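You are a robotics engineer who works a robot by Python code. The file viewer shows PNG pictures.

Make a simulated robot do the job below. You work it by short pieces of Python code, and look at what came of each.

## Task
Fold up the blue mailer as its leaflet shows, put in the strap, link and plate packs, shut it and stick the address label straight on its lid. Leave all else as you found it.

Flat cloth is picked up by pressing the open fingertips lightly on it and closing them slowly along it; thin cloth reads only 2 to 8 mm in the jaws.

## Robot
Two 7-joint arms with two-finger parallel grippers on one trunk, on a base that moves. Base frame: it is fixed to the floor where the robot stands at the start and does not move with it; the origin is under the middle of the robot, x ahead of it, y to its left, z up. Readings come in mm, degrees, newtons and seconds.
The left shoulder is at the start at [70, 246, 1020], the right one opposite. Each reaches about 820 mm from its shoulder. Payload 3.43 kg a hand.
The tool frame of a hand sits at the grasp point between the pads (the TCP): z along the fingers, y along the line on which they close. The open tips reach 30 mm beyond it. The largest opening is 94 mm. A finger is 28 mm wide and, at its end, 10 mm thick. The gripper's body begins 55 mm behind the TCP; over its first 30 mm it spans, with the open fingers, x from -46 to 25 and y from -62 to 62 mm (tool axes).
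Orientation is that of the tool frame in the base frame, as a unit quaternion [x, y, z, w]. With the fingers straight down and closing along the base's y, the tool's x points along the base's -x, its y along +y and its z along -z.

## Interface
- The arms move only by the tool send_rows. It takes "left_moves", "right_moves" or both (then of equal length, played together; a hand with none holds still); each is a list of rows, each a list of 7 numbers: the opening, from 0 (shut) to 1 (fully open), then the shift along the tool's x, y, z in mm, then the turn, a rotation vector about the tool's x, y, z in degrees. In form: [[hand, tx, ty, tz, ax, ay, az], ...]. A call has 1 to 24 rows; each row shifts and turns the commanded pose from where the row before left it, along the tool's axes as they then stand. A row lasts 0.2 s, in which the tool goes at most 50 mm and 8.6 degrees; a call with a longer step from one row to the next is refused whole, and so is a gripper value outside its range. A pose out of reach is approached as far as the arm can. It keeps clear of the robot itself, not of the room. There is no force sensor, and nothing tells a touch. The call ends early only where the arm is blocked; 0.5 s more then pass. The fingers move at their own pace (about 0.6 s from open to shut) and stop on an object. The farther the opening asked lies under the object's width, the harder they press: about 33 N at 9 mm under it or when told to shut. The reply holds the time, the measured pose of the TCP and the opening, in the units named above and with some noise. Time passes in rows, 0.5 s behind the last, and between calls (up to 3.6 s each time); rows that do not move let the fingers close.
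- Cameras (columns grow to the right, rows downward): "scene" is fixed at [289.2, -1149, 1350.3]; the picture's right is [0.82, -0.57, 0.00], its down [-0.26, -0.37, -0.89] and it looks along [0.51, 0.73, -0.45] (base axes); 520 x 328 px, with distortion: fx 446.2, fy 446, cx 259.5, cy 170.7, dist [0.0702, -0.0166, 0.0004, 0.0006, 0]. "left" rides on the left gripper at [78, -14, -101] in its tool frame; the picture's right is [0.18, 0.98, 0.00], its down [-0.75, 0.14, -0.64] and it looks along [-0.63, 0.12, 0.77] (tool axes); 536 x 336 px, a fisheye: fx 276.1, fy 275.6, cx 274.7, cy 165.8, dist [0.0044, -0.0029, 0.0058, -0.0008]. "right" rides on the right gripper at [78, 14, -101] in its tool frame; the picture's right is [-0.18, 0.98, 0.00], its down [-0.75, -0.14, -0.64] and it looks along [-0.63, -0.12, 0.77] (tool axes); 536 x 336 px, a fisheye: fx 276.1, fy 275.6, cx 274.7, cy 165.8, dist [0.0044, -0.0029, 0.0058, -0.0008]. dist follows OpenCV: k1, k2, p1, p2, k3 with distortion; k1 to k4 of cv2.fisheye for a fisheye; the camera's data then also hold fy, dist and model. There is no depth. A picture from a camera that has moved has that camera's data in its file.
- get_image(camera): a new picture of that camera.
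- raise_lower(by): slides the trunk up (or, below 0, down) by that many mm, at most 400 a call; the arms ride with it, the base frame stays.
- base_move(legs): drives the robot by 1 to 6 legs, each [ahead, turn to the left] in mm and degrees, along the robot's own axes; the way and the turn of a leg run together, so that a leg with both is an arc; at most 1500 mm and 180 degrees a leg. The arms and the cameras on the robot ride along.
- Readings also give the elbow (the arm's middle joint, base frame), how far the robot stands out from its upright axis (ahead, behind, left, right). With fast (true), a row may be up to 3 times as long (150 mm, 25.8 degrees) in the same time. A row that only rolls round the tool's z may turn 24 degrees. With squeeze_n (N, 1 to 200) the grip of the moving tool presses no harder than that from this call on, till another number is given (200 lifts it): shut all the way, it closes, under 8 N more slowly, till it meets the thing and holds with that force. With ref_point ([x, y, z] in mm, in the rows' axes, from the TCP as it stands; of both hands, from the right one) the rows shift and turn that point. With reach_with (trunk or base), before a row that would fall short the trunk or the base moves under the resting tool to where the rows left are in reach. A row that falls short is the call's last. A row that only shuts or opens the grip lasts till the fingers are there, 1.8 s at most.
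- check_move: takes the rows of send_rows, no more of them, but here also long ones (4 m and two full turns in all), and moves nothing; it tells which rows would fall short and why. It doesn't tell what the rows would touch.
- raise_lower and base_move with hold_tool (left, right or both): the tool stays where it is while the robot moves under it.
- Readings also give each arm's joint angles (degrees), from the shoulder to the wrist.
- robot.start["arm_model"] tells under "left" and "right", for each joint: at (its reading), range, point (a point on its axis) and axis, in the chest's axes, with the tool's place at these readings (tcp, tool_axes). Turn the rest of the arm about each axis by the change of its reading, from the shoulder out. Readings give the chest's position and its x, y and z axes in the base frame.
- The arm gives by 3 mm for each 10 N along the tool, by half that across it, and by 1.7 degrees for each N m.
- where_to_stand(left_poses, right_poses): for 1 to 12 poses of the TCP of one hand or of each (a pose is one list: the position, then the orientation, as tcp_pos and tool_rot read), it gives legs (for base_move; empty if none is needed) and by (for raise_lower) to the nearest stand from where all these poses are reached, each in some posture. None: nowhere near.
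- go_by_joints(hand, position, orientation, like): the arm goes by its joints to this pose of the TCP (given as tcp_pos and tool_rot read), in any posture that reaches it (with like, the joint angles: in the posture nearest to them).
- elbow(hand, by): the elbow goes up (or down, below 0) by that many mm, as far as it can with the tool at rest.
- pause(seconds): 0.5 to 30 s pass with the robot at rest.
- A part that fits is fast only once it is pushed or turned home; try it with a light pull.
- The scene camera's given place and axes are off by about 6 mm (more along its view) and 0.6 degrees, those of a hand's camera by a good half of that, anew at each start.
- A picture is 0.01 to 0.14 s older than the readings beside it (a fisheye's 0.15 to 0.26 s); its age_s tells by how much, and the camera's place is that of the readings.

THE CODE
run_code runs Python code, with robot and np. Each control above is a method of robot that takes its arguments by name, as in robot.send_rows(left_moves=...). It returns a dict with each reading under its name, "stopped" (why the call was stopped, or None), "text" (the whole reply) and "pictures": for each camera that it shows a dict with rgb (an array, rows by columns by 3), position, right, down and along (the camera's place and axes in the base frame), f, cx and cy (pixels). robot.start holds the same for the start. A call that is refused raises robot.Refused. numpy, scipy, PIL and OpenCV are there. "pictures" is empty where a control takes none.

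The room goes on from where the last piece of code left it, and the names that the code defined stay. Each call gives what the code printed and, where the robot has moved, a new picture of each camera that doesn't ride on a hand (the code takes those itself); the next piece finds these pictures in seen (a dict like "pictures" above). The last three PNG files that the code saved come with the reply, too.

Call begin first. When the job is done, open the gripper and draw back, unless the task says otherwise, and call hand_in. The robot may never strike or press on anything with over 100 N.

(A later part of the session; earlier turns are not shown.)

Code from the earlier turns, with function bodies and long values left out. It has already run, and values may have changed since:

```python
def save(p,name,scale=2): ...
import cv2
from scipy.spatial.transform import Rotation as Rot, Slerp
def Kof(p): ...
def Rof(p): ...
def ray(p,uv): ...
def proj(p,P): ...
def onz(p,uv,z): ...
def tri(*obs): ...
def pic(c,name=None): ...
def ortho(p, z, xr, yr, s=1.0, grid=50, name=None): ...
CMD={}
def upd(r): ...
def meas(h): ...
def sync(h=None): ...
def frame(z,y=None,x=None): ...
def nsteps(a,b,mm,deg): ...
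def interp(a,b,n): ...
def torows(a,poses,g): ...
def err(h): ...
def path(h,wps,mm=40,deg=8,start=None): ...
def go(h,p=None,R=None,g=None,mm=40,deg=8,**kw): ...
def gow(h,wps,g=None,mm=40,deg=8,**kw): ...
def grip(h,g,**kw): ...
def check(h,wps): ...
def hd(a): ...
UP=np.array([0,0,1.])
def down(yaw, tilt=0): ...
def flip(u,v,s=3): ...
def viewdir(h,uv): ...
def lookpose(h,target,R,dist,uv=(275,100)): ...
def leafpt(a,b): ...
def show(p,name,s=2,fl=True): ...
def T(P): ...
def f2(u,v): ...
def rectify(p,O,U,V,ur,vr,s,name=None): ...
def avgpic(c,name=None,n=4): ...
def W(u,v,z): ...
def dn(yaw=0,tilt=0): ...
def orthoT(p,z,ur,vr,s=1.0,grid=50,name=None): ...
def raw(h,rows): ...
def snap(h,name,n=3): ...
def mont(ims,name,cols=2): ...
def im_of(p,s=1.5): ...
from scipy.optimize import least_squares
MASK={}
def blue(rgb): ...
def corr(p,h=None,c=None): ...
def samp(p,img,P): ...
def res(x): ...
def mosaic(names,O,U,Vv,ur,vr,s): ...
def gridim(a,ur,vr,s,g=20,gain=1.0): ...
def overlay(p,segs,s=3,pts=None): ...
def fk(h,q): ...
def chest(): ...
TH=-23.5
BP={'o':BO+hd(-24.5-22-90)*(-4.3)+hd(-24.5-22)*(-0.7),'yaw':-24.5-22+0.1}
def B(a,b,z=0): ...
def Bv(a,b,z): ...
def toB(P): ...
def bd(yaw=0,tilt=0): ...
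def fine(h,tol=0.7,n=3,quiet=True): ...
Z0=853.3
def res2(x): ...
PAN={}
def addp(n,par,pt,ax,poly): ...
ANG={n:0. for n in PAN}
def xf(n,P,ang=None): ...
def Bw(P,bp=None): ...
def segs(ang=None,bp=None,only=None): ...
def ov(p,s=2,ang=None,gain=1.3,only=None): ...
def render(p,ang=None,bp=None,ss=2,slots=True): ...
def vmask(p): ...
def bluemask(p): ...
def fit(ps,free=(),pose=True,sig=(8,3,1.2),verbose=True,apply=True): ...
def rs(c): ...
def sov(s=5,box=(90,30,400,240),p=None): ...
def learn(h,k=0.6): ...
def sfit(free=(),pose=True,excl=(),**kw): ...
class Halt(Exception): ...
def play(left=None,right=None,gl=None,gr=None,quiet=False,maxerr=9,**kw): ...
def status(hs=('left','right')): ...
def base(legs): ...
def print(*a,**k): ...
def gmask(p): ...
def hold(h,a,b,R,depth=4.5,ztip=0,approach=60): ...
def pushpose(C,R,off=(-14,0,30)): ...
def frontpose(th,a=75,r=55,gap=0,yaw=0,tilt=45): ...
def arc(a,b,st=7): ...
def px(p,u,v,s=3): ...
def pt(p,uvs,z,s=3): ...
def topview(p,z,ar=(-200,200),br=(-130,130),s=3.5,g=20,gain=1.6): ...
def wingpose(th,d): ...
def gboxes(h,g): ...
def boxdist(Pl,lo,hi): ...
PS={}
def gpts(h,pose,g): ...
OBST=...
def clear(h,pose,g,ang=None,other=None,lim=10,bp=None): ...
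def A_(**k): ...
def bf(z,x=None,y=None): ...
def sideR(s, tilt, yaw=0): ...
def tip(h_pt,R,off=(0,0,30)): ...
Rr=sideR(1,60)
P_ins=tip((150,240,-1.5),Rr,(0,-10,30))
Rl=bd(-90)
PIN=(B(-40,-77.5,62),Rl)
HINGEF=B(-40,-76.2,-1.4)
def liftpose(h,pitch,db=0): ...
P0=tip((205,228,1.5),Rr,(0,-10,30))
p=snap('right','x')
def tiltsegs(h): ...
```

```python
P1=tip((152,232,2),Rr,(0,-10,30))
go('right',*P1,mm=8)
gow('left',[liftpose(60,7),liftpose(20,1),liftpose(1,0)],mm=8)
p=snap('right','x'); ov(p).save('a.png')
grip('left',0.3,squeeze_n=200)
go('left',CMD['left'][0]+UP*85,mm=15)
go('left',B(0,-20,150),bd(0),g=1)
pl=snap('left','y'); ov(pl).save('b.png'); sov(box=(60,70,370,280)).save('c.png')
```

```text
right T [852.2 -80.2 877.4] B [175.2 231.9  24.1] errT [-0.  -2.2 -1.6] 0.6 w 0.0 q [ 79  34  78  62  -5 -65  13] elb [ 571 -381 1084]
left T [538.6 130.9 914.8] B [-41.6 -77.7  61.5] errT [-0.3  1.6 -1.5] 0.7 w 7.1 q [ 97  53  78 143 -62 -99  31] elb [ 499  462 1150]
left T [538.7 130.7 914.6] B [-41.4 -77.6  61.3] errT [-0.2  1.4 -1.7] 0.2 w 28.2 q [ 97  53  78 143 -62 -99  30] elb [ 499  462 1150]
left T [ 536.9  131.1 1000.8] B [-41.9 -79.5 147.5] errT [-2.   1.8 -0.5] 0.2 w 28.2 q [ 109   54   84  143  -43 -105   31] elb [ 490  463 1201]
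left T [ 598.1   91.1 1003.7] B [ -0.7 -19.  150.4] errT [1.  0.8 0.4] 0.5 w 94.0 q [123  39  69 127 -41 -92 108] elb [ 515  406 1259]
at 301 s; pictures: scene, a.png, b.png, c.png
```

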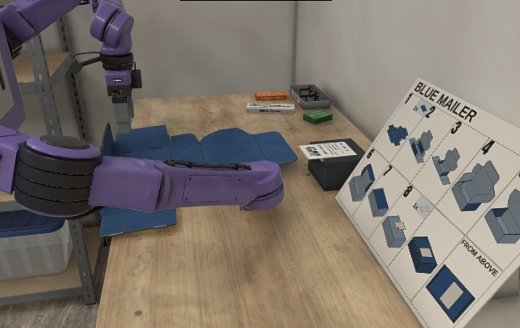

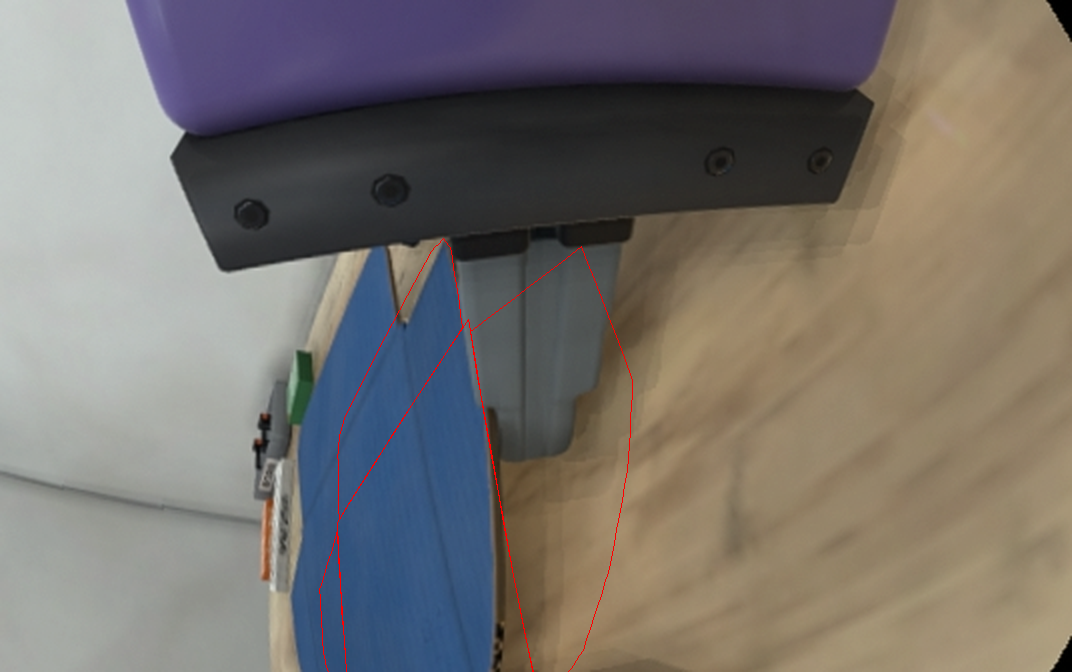

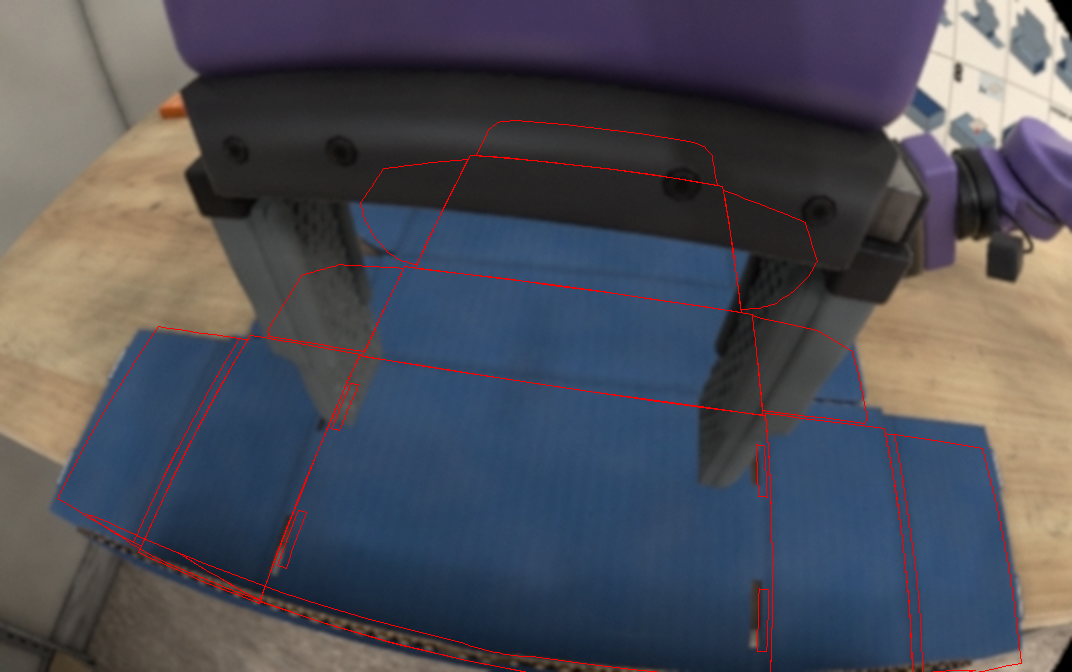

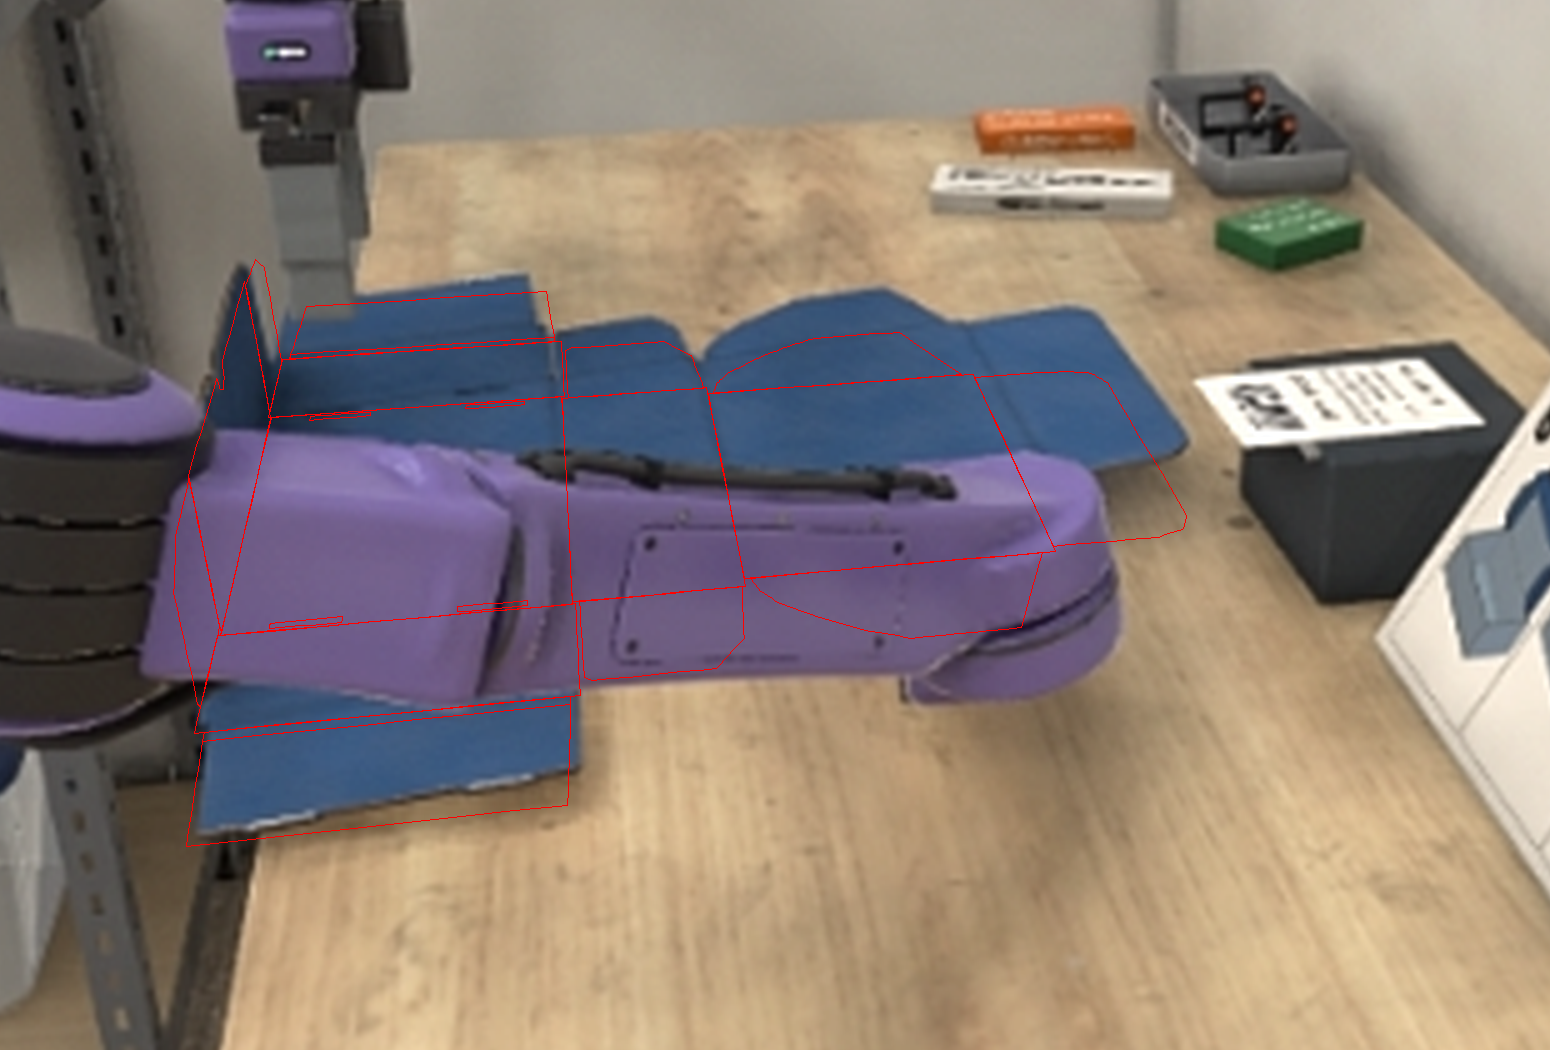

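```python
go('left',B(10,12,55),mm=20); learn('left')
go('left',B(10,12,24),mm=4)
ANG['K']=13
pl=snap('left','y'); p=snap('right','x')
m=MASK['left'].copy(); m[190:,:]=0; pl['mask']=m
fit([pl],sig=(3,1.5)); mont([ov(pl),ov(p)],'a.png',1); sov(box=(60,70,370,280)).save('c.png')
```

```text
left T [628.3  81.3 907.2] B [ 9.7 11.  53.9] errT [-1.   0.3 -1.1] 0.5 w 94.0 q [109  34  64 120 -59 -82 105] elb [ 550  386 1212]
left T [628.9  82.  883. ] B [ 8.9 11.7 29.7] errT [-0.4  1.1  5.7] 0.2 w 93.9 q [106  33  63 120 -64 -80 105] elb [ 557  382 1201]
box at [620.8  98.8 853.3] yaw 0.05 {} rms 0.0428
at 306 s; pictures: scene, a.png, c.png
```

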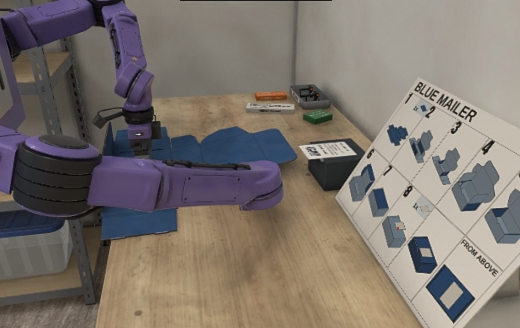

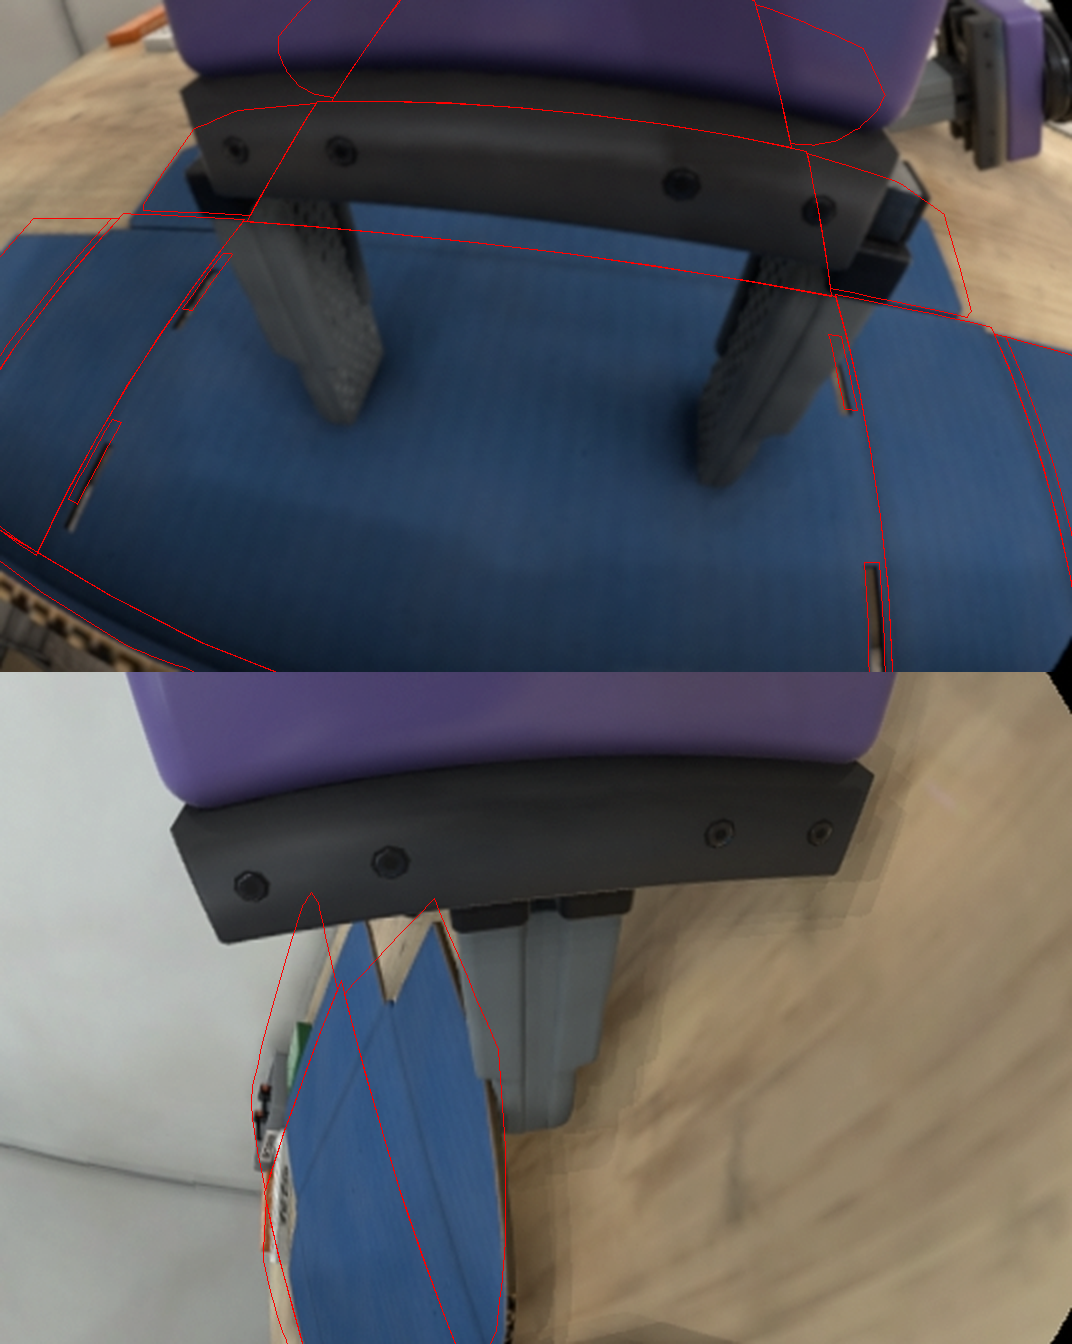

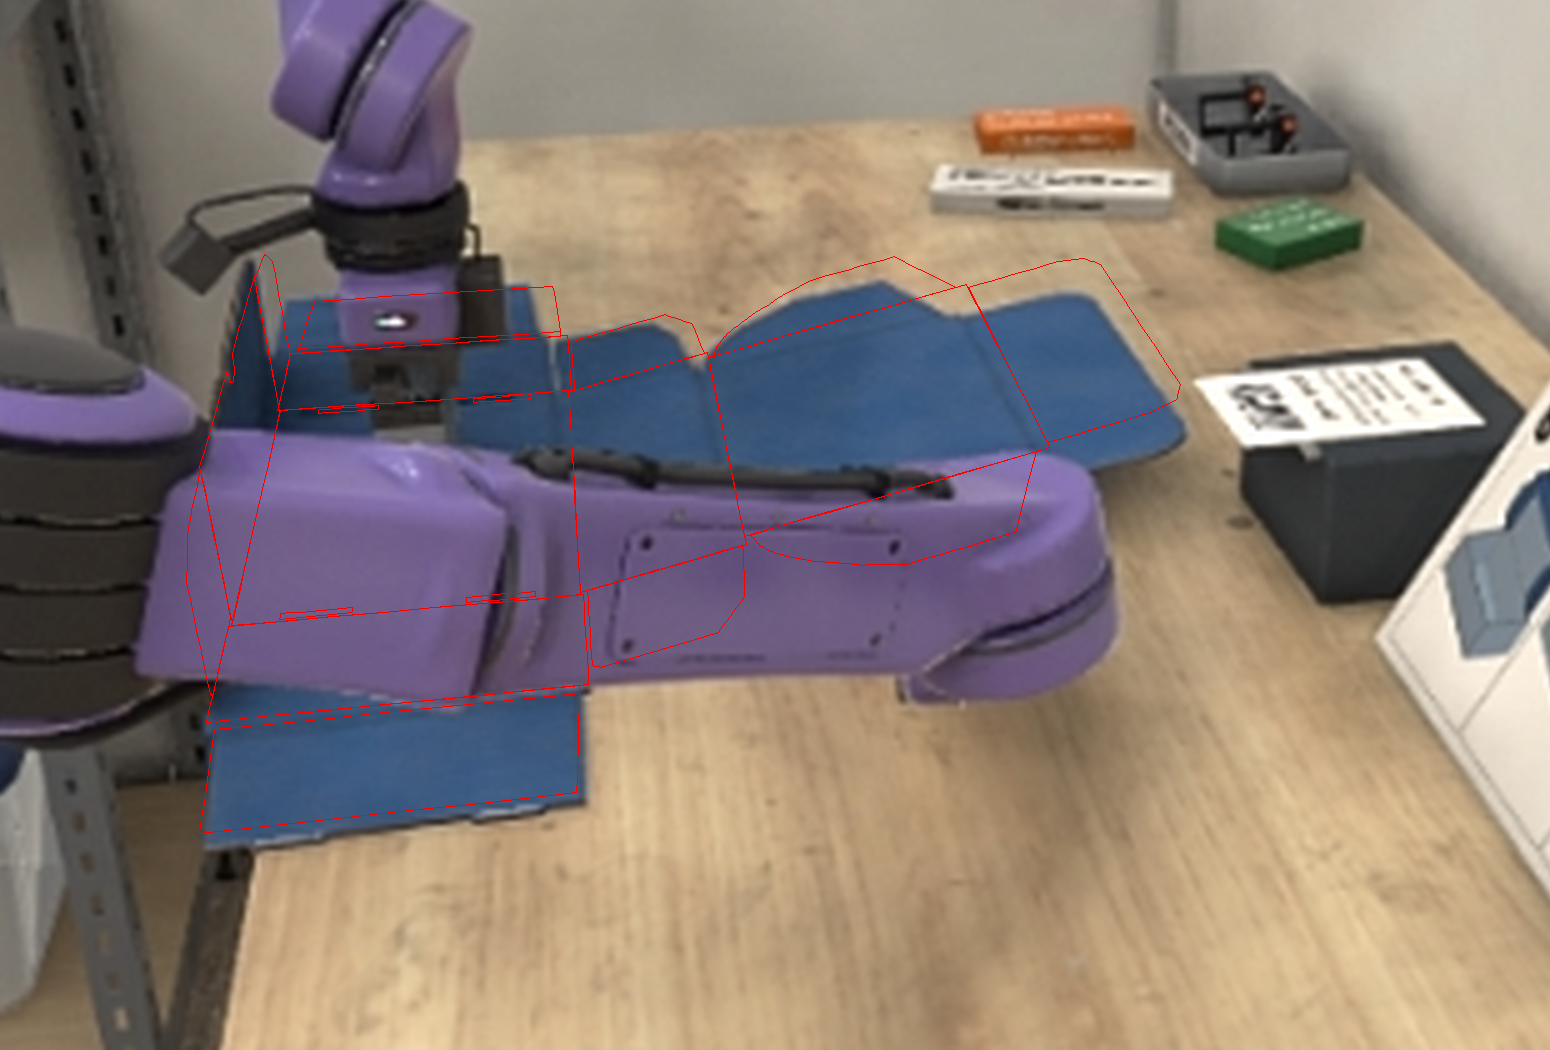

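```python
def ptsfit(obs,s=2,apply=True):
    # obs: (picture,(u,v),(a,b,z))
    Pw=np.array([onz(corr(p),[px(p,*uv,s)],Z0+m[2])[0] for p,uv,m in obs]); M=np.array([m for _,_,m in obs],float)
    r=least_squares(lambda x:(Bw(M,{'o':x[:2],'yaw':x[2]})-Pw)[:,:2].ravel(),np.r_[BP['o'][:2],BP['yaw']])
    if apply: BP['o']=np.r_[r.x[:2],Z0]; BP['yaw']=r.x[2]
    print('box at',T(np.r_[r.x[:2],Z0]),'yaw',round(r.x[2]-TH,2),'res',r.fun.round(1))
ptsfit([(pl,(107,443),(-114.5,-25,0)),(pl,(68,530),(-114.5,-56,0)),(pl,(177,328),(-114.5,25,0)),(pl,(850,413),(114.5,25,0)),(pl,(872,563),(114.5,-25,0))])
status()
def lidpush(th,r=160,a=100,tilt=90,gap=0):
    # closed fingers lie under the lid along its crease; the tool rolls with the lid
    t=np.radians(th); Q=Rot.from_rotvec(Bv(1,0,0)*t); R0=sideR(1,tilt)
    C=B(a,76.2,-1.4)+Q.apply(Bv(0,r,-1.4-gap))
    return (C-(Q*R0).apply([0,10,30]),Q*R0)
for th in (20,30,45,60,75,90,105,120,135):
    ps=lidpush(th,tilt=85); print(th,toB(ps[0]),clear('right',ps,0,A_(K=th),(CMD['left'],1)))
print(check('right',[lidpush(th,tilt=85) for th in range(25,140,10)])['text'])
```

```text
box at [616.   98.1 853.3] yaw 2.06 res [-0.5 -0.3  0.6  0.8  0.6  1.   0.4 -0.5 -1.1 -1.1]
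left T [628.9  82.  883. ] B [16.7 12.  29.7] errT [-0.4  1.1  5.7] 0.3 w 93.9 q [106  33  63 120 -64 -80 106] elb [ 559  382 1197]
right T [850.2 -79.3 879.1] B [189.6 224.4  25.8] errT [-2.  -1.3  0.1] 0.4 w 0.0 q [ 80  34  78  63  -5 -65  13] elb [ 570 -380 1085]
20 [130.8 229.5  45.1] lid-tipA:-1 Wr-finA:-9 Wr-body:5 table-body:-0 table-rail:3 table-wrist:1
30 [130.8 219.1  71. ] lid-tipA:-1 Wr-finA:-9 Wr-body:5
45 [130.8 195.5 105.6] lid-tipA:-1 Wr-finA:-9 Wr-body:5
60 [130.8 163.8 132.8] lid-tipA:-2 Wr-finA:-8 Wr-body:5
75 [130.8 126.1 150.9] lid-tipA:-2 Wr-finA:-8 Wr-body:5
90 [130.8  84.9 158.6] lid-tipA:-2 Wr-finA:-8 Wr-body:5
105 [130.8  43.2 155.4] lid-tipA:-3 Wr-finA:-8 Wr-body:5
120 [130.8   3.8 141.5] lid-tipA:-3 Wr-finA:-7 Wr-body:5
135 [130.8 -30.8 117.9] lid-tipA:-3 Wr-finA:-7 Wr-body:5
every row is in reach
at 306 s; pictures: scene
```

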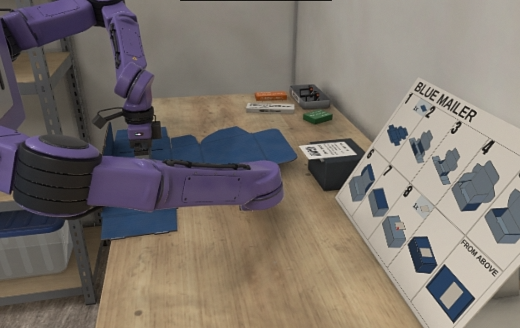

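```python
wp=[lidpush(12,a=145,tilt=65),lidpush(18,a=135,tilt=72),lidpush(26,a=115,tilt=83),lidpush(34,a=100,tilt=92),lidpush(42,a=98,tilt=96),lidpush(50,a=98,tilt=96)]
for w in wp: print(clear('right',w,0,A_(K=60)))
gow('right',wp,mm=10,deg=4)
ANG['K']=50
p=snap('right','x'); pl=snap('left','y'); mont([ov(pl),ov(p)],'a.png',1); sov(box=(60,30,370,270)).save('c.png')
```

```text
Wr-body:6
right T [809.8 -20.2 965.8] B [128.5 187.2 112.5] errT [-2.9 -1.8  0.6] 0.2 w 0.0 q [ 60  31 107  66   7 -76 -41] elb [ 547 -370 1018]
at 311 s; pictures: scene, a.png, c.png
```

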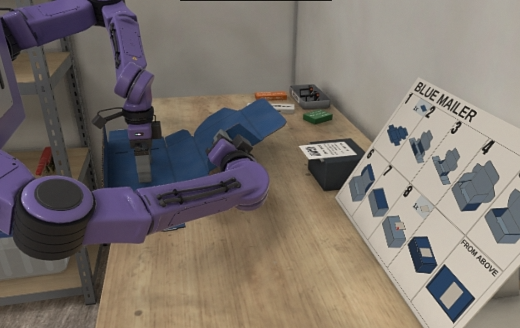

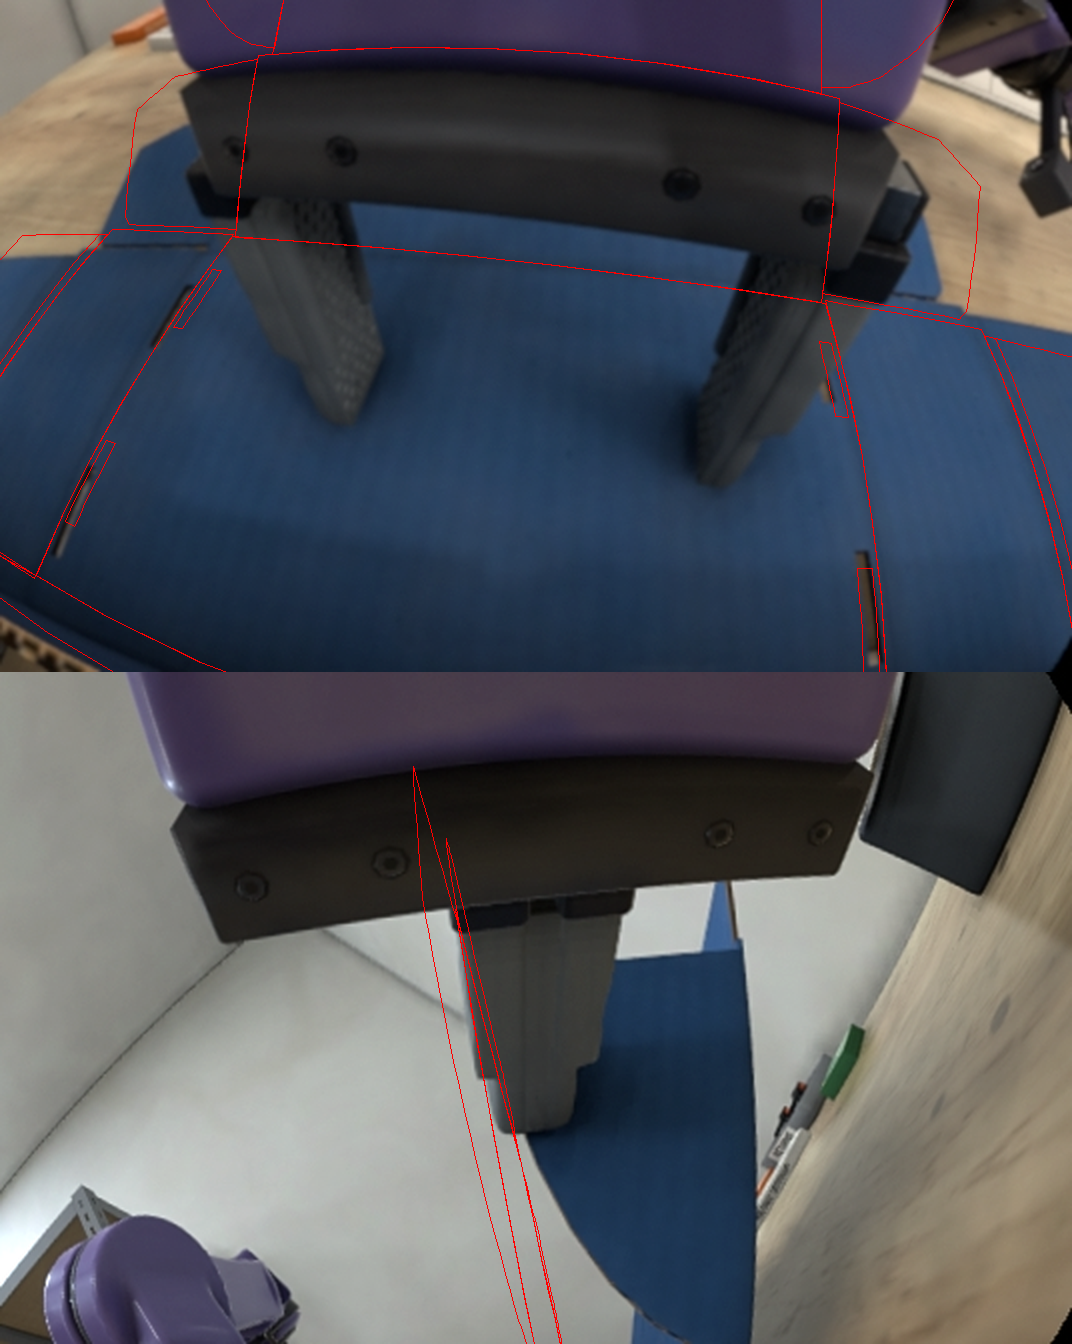

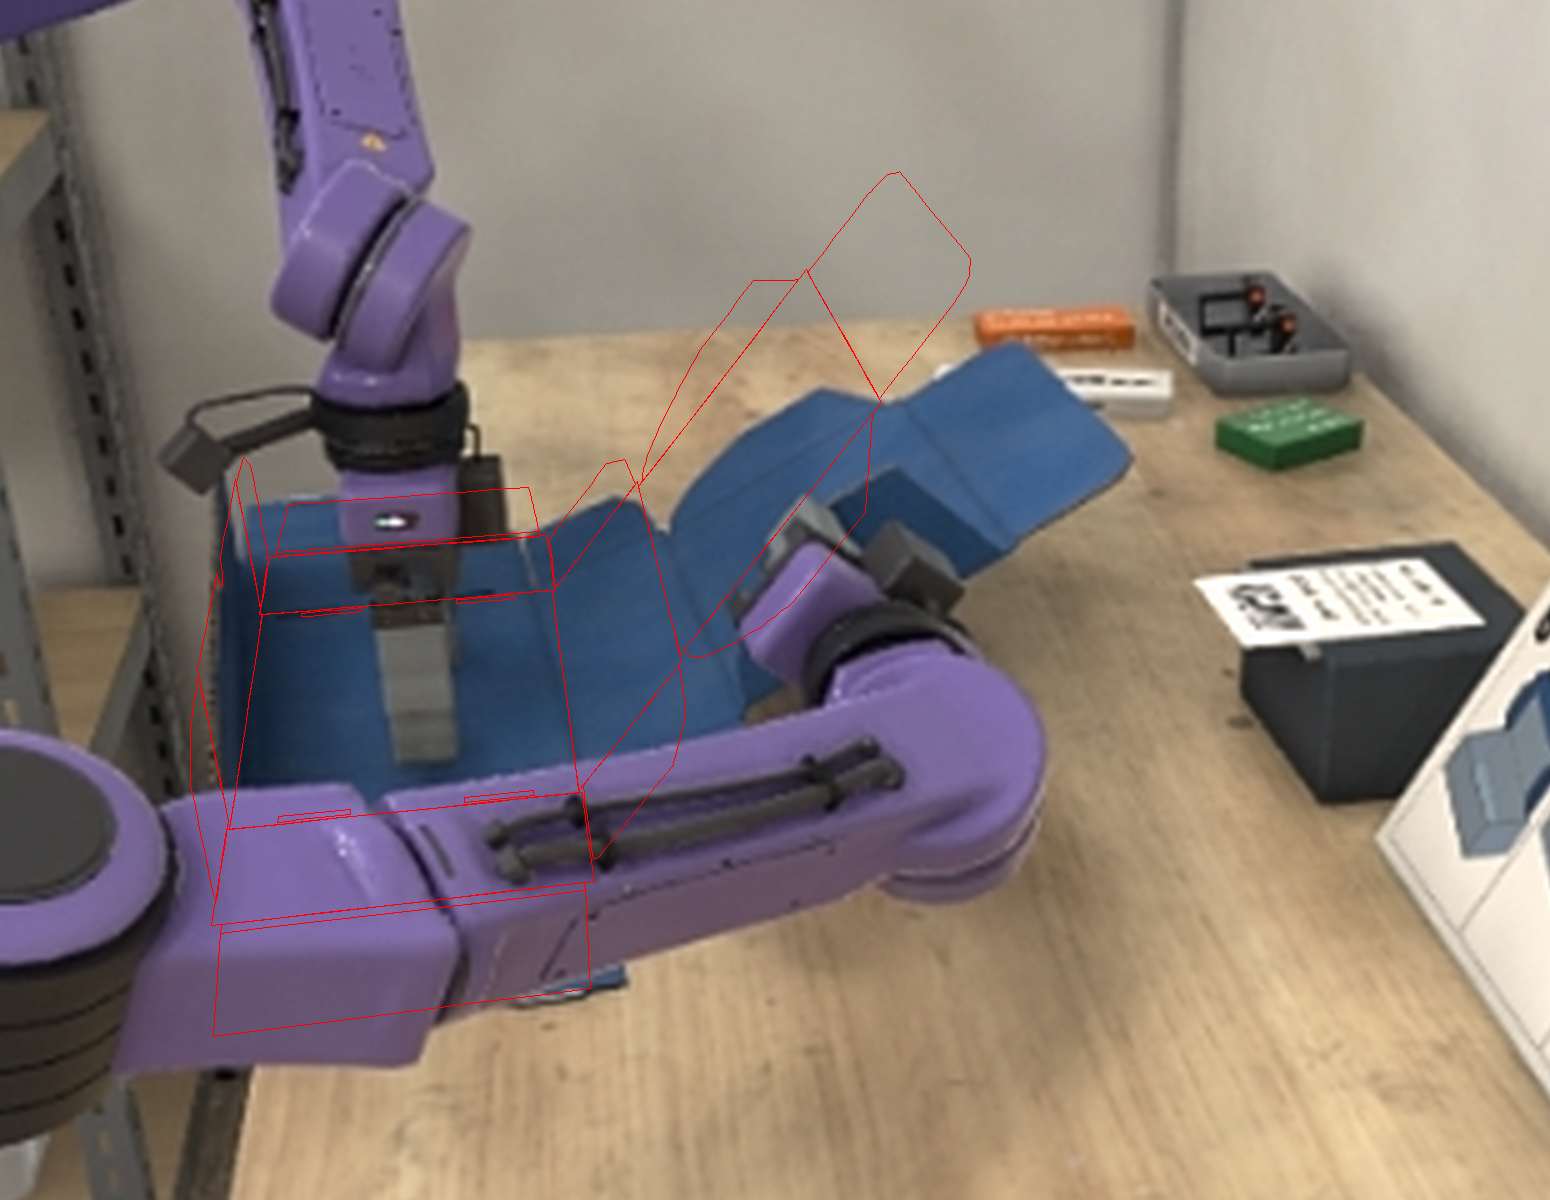

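```python
gow('right',[lidpush(38,a=118,tilt=85),lidpush(26,a=150,tilt=75),lidpush(18,a=185,tilt=68)],mm=10,deg=4)
gow('right',[lidpush(18,a=230,tilt=62),(B(300,130,130),bd(80,25))],g=0)
grip('right',1)
p=snap('right','x'); pl=snap('left','y'); ANG['K']=10; ANG['Wr']=40
fit([p],('K','lid','Wr')); mont([ov(pl),ov(p)],'a.png',1)
```

```text
right T [ 854.2 -108.8  902.3] B [219.3 226.8  49. ] errT [-1.3 -2.8  0.4] 0.4 w 0.0 q [ 74  40  87  66  -2 -64  -9] elb [ 551 -408 1070]
right T [ 762.9 -197.4  981.6] B [302.9 130.8 128.3] errT [ 1.  -2.9 -1.7] 0.3 w 0.0 q [101  60  79 102 -44 -82 -21] elb [ 485 -482 1165]
right T [ 762.6 -195.9  981.7] B [301.4 130.6 128.4] errT [ 0.7 -1.3 -1.6] 0.5 w 93.7 q [101  60  79 102 -44 -82 -21] elb [ 488 -482 1163]
box at [616.4 101.8 853.3] yaw 5.3 {'K': np.float64(1.0), 'lid': np.float64(-0.7), 'Wr': np.float64(51.8)} rms 0.0957
at 320 s; pictures: scene, a.png
```

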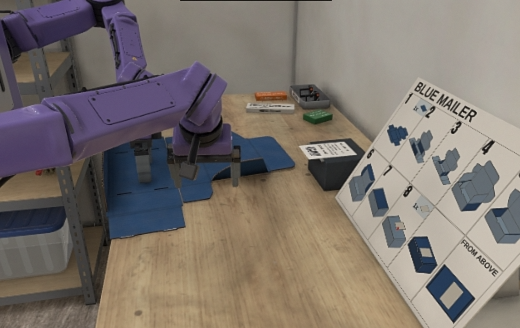

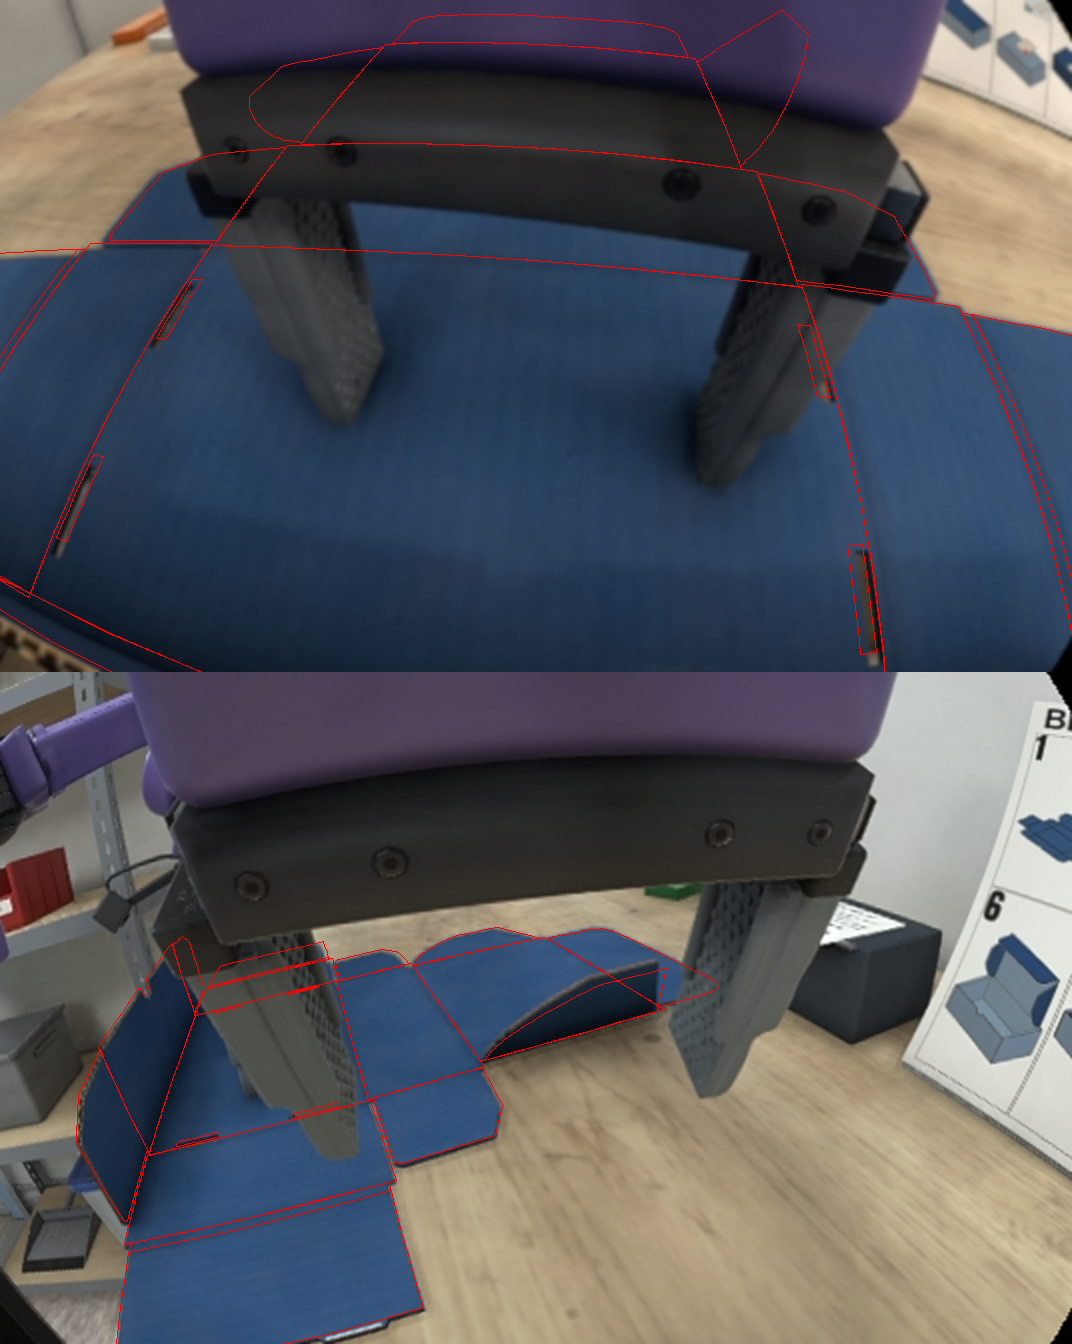

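```python
ANG['K']=0;ANG['lid']=0
go('left',CMD['left'][0]+UP*30,mm=10); go('left',B(0,-10,150),bd(0))
go('right',B(290,215,130),bd(85,20))
p=snap('right','x'); pl=snap('left','y'); fit([p,pl],('Wr',)); mont([ov(pl),ov(p)],'a.png',1)
print(pt(pl,[(88*1,540)],77,2))
```

```text
left T [630.   81.6 906.9] B [21.6 11.3 53.6] errT [ 0.7  0.7 -0.4] 0.3 w 93.9 q [111  34  64 121 -59 -82 105] elb [ 551  387 1209]
left T [ 605.5  102.5 1002.2] B [ -1.9 -10.7 148.9] errT [-0.9  1.8 -1.1] 0.5 w 93.9 q [125  41  67 127 -41 -91 111] elb [ 503  415 1259]
right T [ 859.2 -166.3  983. ] B [293.1 212.  129.7] errT [-2.7 -3.4 -0.3] 0.6 w 93.7 q [ 99  37  80  70 -37 -92 -33] elb [ 566 -392 1172]
box at [613.5 101.8 853.3] yaw 6.03 {'Wr': np.float64(51.8)} rms 0.0972
[[-162.4  -76.6   77. ]]
at 325 s; pictures: scene, a.png
```

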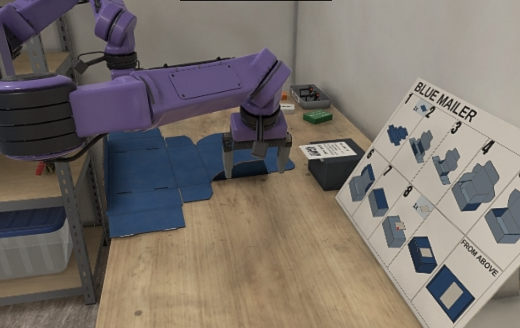

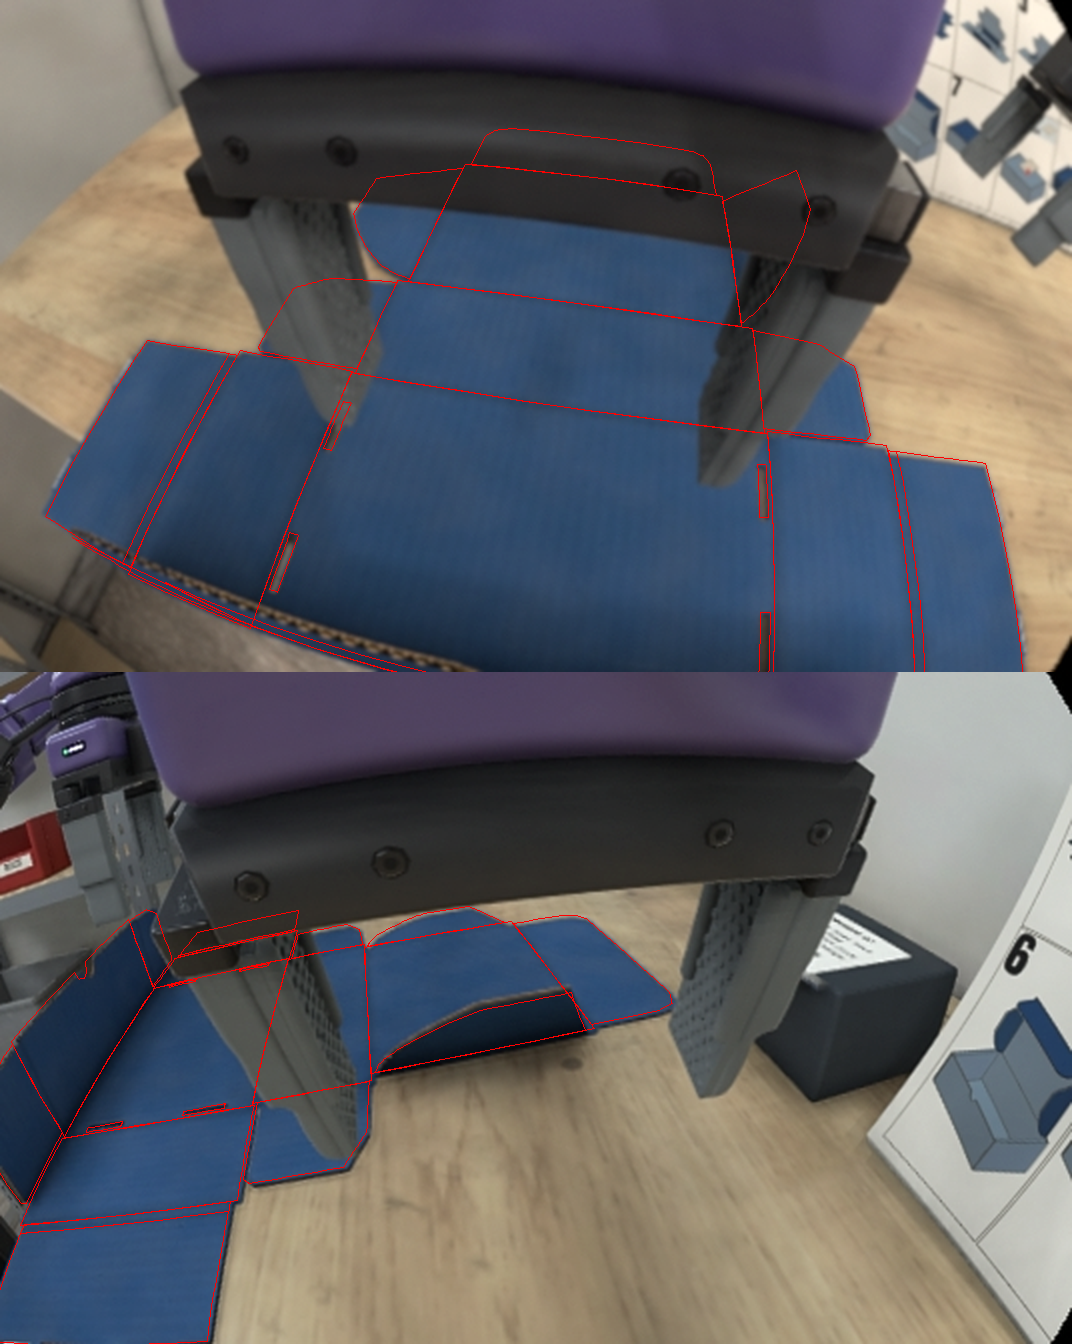

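```python
def ppose(n,ang,P,z,x,off=(0,0,30)):
    # tool point 'off' at flat point P of panel n, tool axes z,x given in flat coordinates
    P=np.array(P,float); Q=Bw(xf(n,np.array([P,P+np.array(z,float),P+np.array(x,float)]),ang)); R=frame(Q[1]-Q[0],x=Q[2]-Q[0])
    return (Q[0]-R.apply(off),R)
ANG['Wr']=55; ANG['F']=92
def wingpin(K,Wa,lid=0,d=22): return ppose('Wr',A_(K=K,Wr=Wa,lid=lid),(109.5+d,228,-1.4),(-1,0,0),(0,-1,0))
HL=(B(40,6,30),bd(0))
seq=[(0,55),(10,55),(20,50),(30,40),(40,30),(50,20),(60,10),(70,0),(80,-5),(90,-5),(97,-5)]
print(clear('right',wingpin(0,55),0.25,other=(HL,1)))
for K,Wa in seq: print(K,Wa,toB(wingpin(K,Wa)[0]),clear('right',wingpin(K,Wa),0.05,A_(K=K,Wr=Wa),(HL,1)),'|',clear('left',HL,1,A_(K=K,Wr=Wa)))
print(check('right',[wingpin(0,55,d=100)]+[wingpin(*s) for s in seq])['text'])
```

```text
table-tipB:8
0 55 [140.5 228.   41.8] Wr-finB:1 | base-tipA:-0 table-tipA:3 table-tipB:3
10 55 [140.5 218.4  67.5] Wr-finA:1 | base-tipA:-0 table-tipA:3 table-tipB:3
20 50 [144.  205.5  88.5] Wr-finB:1 | base-tipA:-0 table-tipA:3 table-tipB:3
30 40 [150.2 191.5 103.9] Wr-finB:1 | base-tipA:-0 table-tipA:3 table-tipB:3
40 30 [155.2 176.6 116.6] Wr-finB:1 | base-tipA:-0 table-tipA:3 table-tipB:3
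50 20 [158.8 161.2 126.9] Wr-finB:1 | base-tipA:-0 table-tipA:3 table-tipB:3
60 10 [161.  145.5 135.3] Wr-finB:1 | base-tipA:-0 table-tipA:3 table-tipB:3
70 0 [161.5 129.4 142.2] Wr-finB:1 | base-tipA:-0 table-tipA:3 table-tipB:3
80 -5 [161.2 108.4 148.5] Wr-finA:1 | base-tipA:-0 table-tipA:3 table-tipB:3
90 -5 [161.2  82.1 151.8] Wr-finA:1 | base-tipA:-0 table-tipA:3 table-tipB:3
97 -5 [161.2  63.6 151.4] Wr-finA:1 | base-tipA:-0 lid-wrist:-3 tuck-wrist:-6 table-tipA:3 table-tipB:3
every row is in reach
at 325 s; pictures: scene
```

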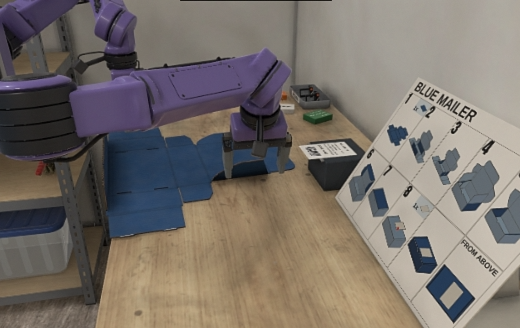

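```python
def holdp(h,a,b,R,off,depth=5,approach=50):
    P=B(a,b,0)-R.apply(off)
    go(h,P+UP*approach,R,quiet=True); learn(h)
    go(h,P+UP*6,mm=15,quiet=True); learn(h)
    go(h,P-UP*depth,mm=5)
Rh=bd(0,12); HL=(B(40,8,0)-Rh.apply((14,0,30)),Rh)
print(clear('left',HL,1,A_(K=101)))
holdp('left',40,8,Rh,(14,0,30),6)
go('right',*wingpin(0,55,d=95),g=0.25); learn('right')
go('right',*wingpin(0,55,d=24),mm=10); learn('right'); go('right',*wingpin(0,55,d=22))
i1=ov(snap('right','x'))
grip('right',0)
gow('right',[wingpin(*s) for s in seq[1:5]],mm=8,deg=3)
ANG.update(K=40,Wr=30)
p=snap('right','x'); pl=snap('left','y'); mont([i1,ov(pl),ov(p)],'a.png',2); sov(box=(60,30,370,270)).save('c.png')
```

```text
base-tipA:0 lid-box:9 table-tipA:3 table-tipB:3
left T [633.6  64.5 884.9] B [39.6 15.4 31.6] errT [-0.2  0.4  5.3] 0.3 w 93.9 q [112  27  59 124 -77 -76 124] elb [ 562  357 1223]
right T [859.8 -53.6 955.7] B [184.4 225.4 102.4] errT [-2.3 -2.3  0.8] 0.4 w 23.6 q [ 99  24  69  62 -19 -75  39] elb [ 594 -331 1171]
right T [856.2 -11.3 897.9] B [141.9 227.   44.6] errT [-1.  -0.5  1.2] 0.2 w 23.6 q [ 93  17  67  58 -22 -68  36] elb [ 603 -304 1144]
right T [857.9  -8.9 895.2] B [139.8 229.   41.9] errT [0.9 0.8 0.1] 0.2 w 23.6 q [ 93  16  67  57 -21 -68  35] elb [ 606 -296 1142]
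right T [858.   -9.7 894. ] B [140.6 228.9  40.7] errT [ 0.9  0.  -1.1] 0.1 w 6.5 q [ 93  16  67  57 -21 -68  35] elb [ 602 -297 1141]
right T [808.8 -29.8 968.8] B [154.5 177.7 115.5] errT [ 1.   0.8 -1.1] 0.7 w 6.6 q [ 78  47  89  96 -34 -33 -10] elb [ 536 -436 1098]
at 341 s; pictures: scene, c.png
```

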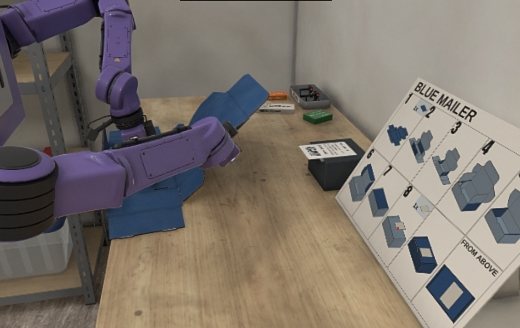

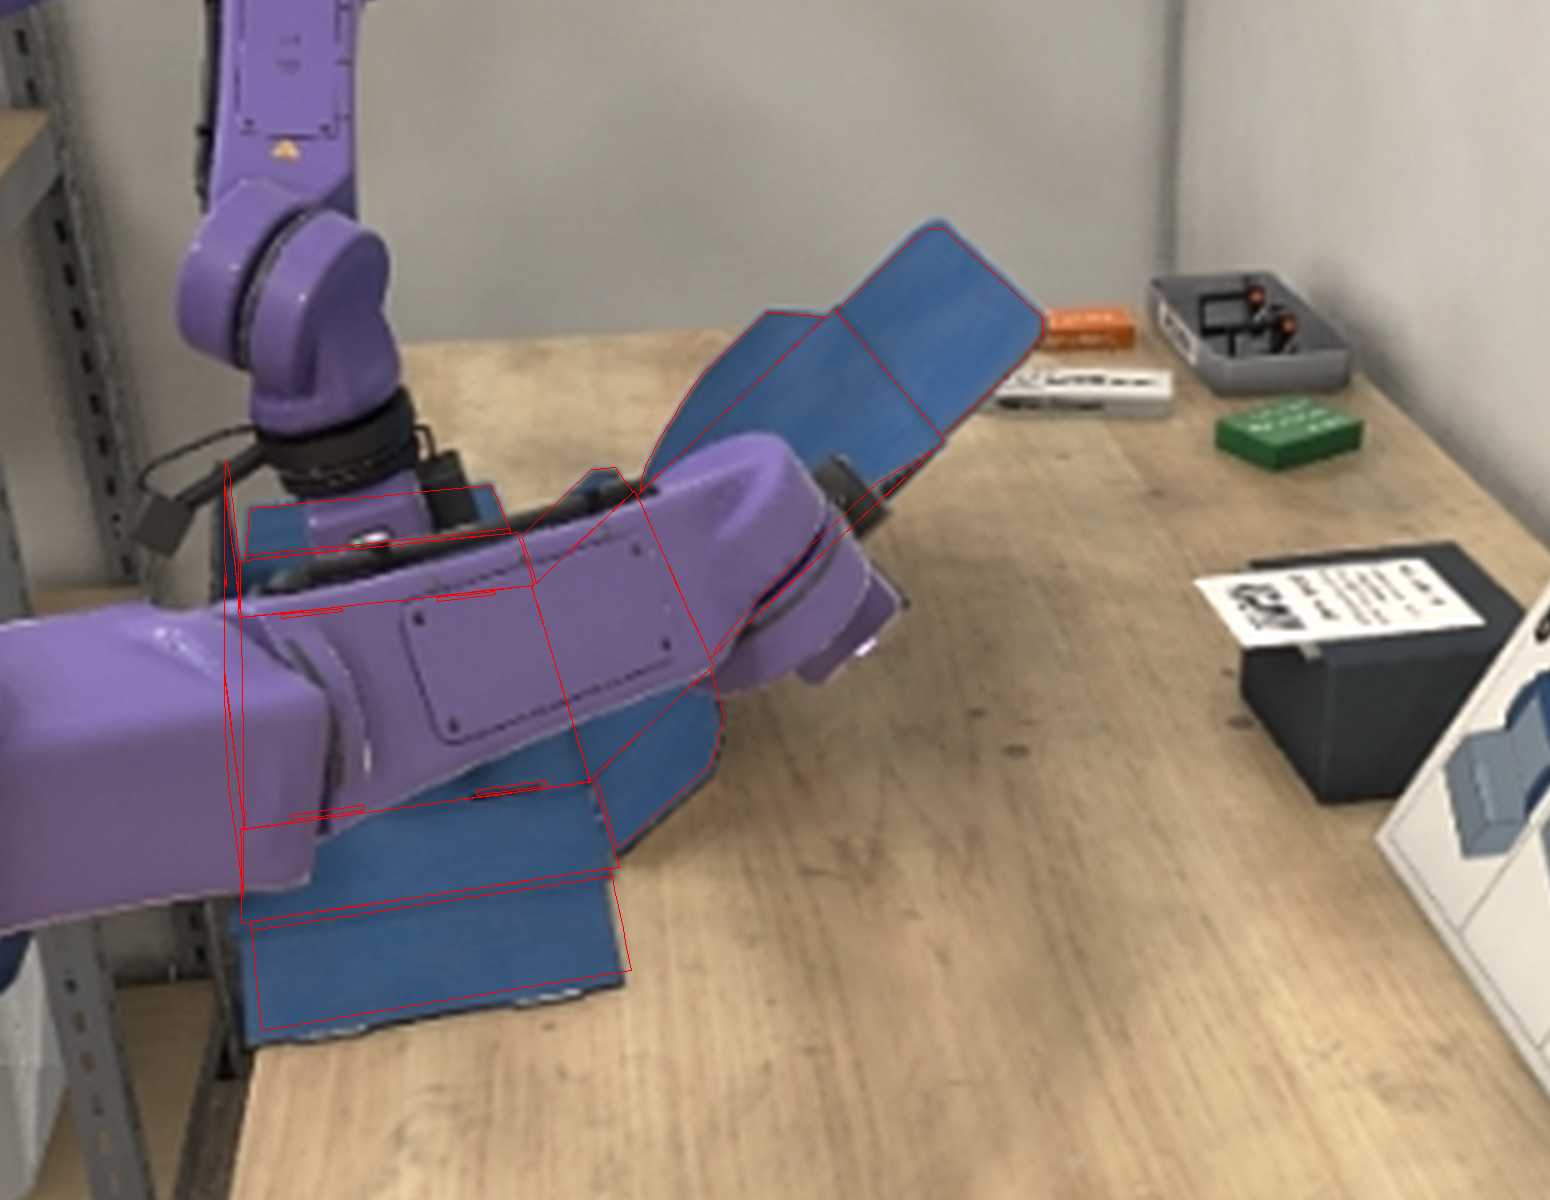

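```python
gow('right',[wingpin(*s) for s in [(50,20),(60,10),(70,0),(80,-5),(90,-5),(100,-5)]],mm=8,deg=3)
ANG.update(K=100,Wr=-5)
p=snap('right','x'); pl=snap('left','y'); mont([ov(pl),ov(p)],'a.png',1); sov(box=(60,10,370,270)).save('c.png'); status()
```

```text
right T [ 690.1  -51.2 1003.9] B [161.3  57.2 150.6] errT [1.6 0.1 0.1] 1.1 w 6.5 q [ 44  51 124 104 -12 -66 -79] elb [ 470 -455 1006]
left T [632.   64.1 885.2] B [39.8 13.7 31.9] errT [-1.7  0.   5.6] 0.4 w 93.9 q [111  27  58 124 -77 -76 124] elb [ 564  358 1223]
right T [ 690.   -51.2 1003.9] B [161.2  57.1 150.6] errT [1.4 0.1 0.1] 1.0 w 6.5 q [ 44  51 124 104 -12 -66 -79] elb [ 470 -455 1006]
at 348 s; pictures: scene, a.png, c.png
```

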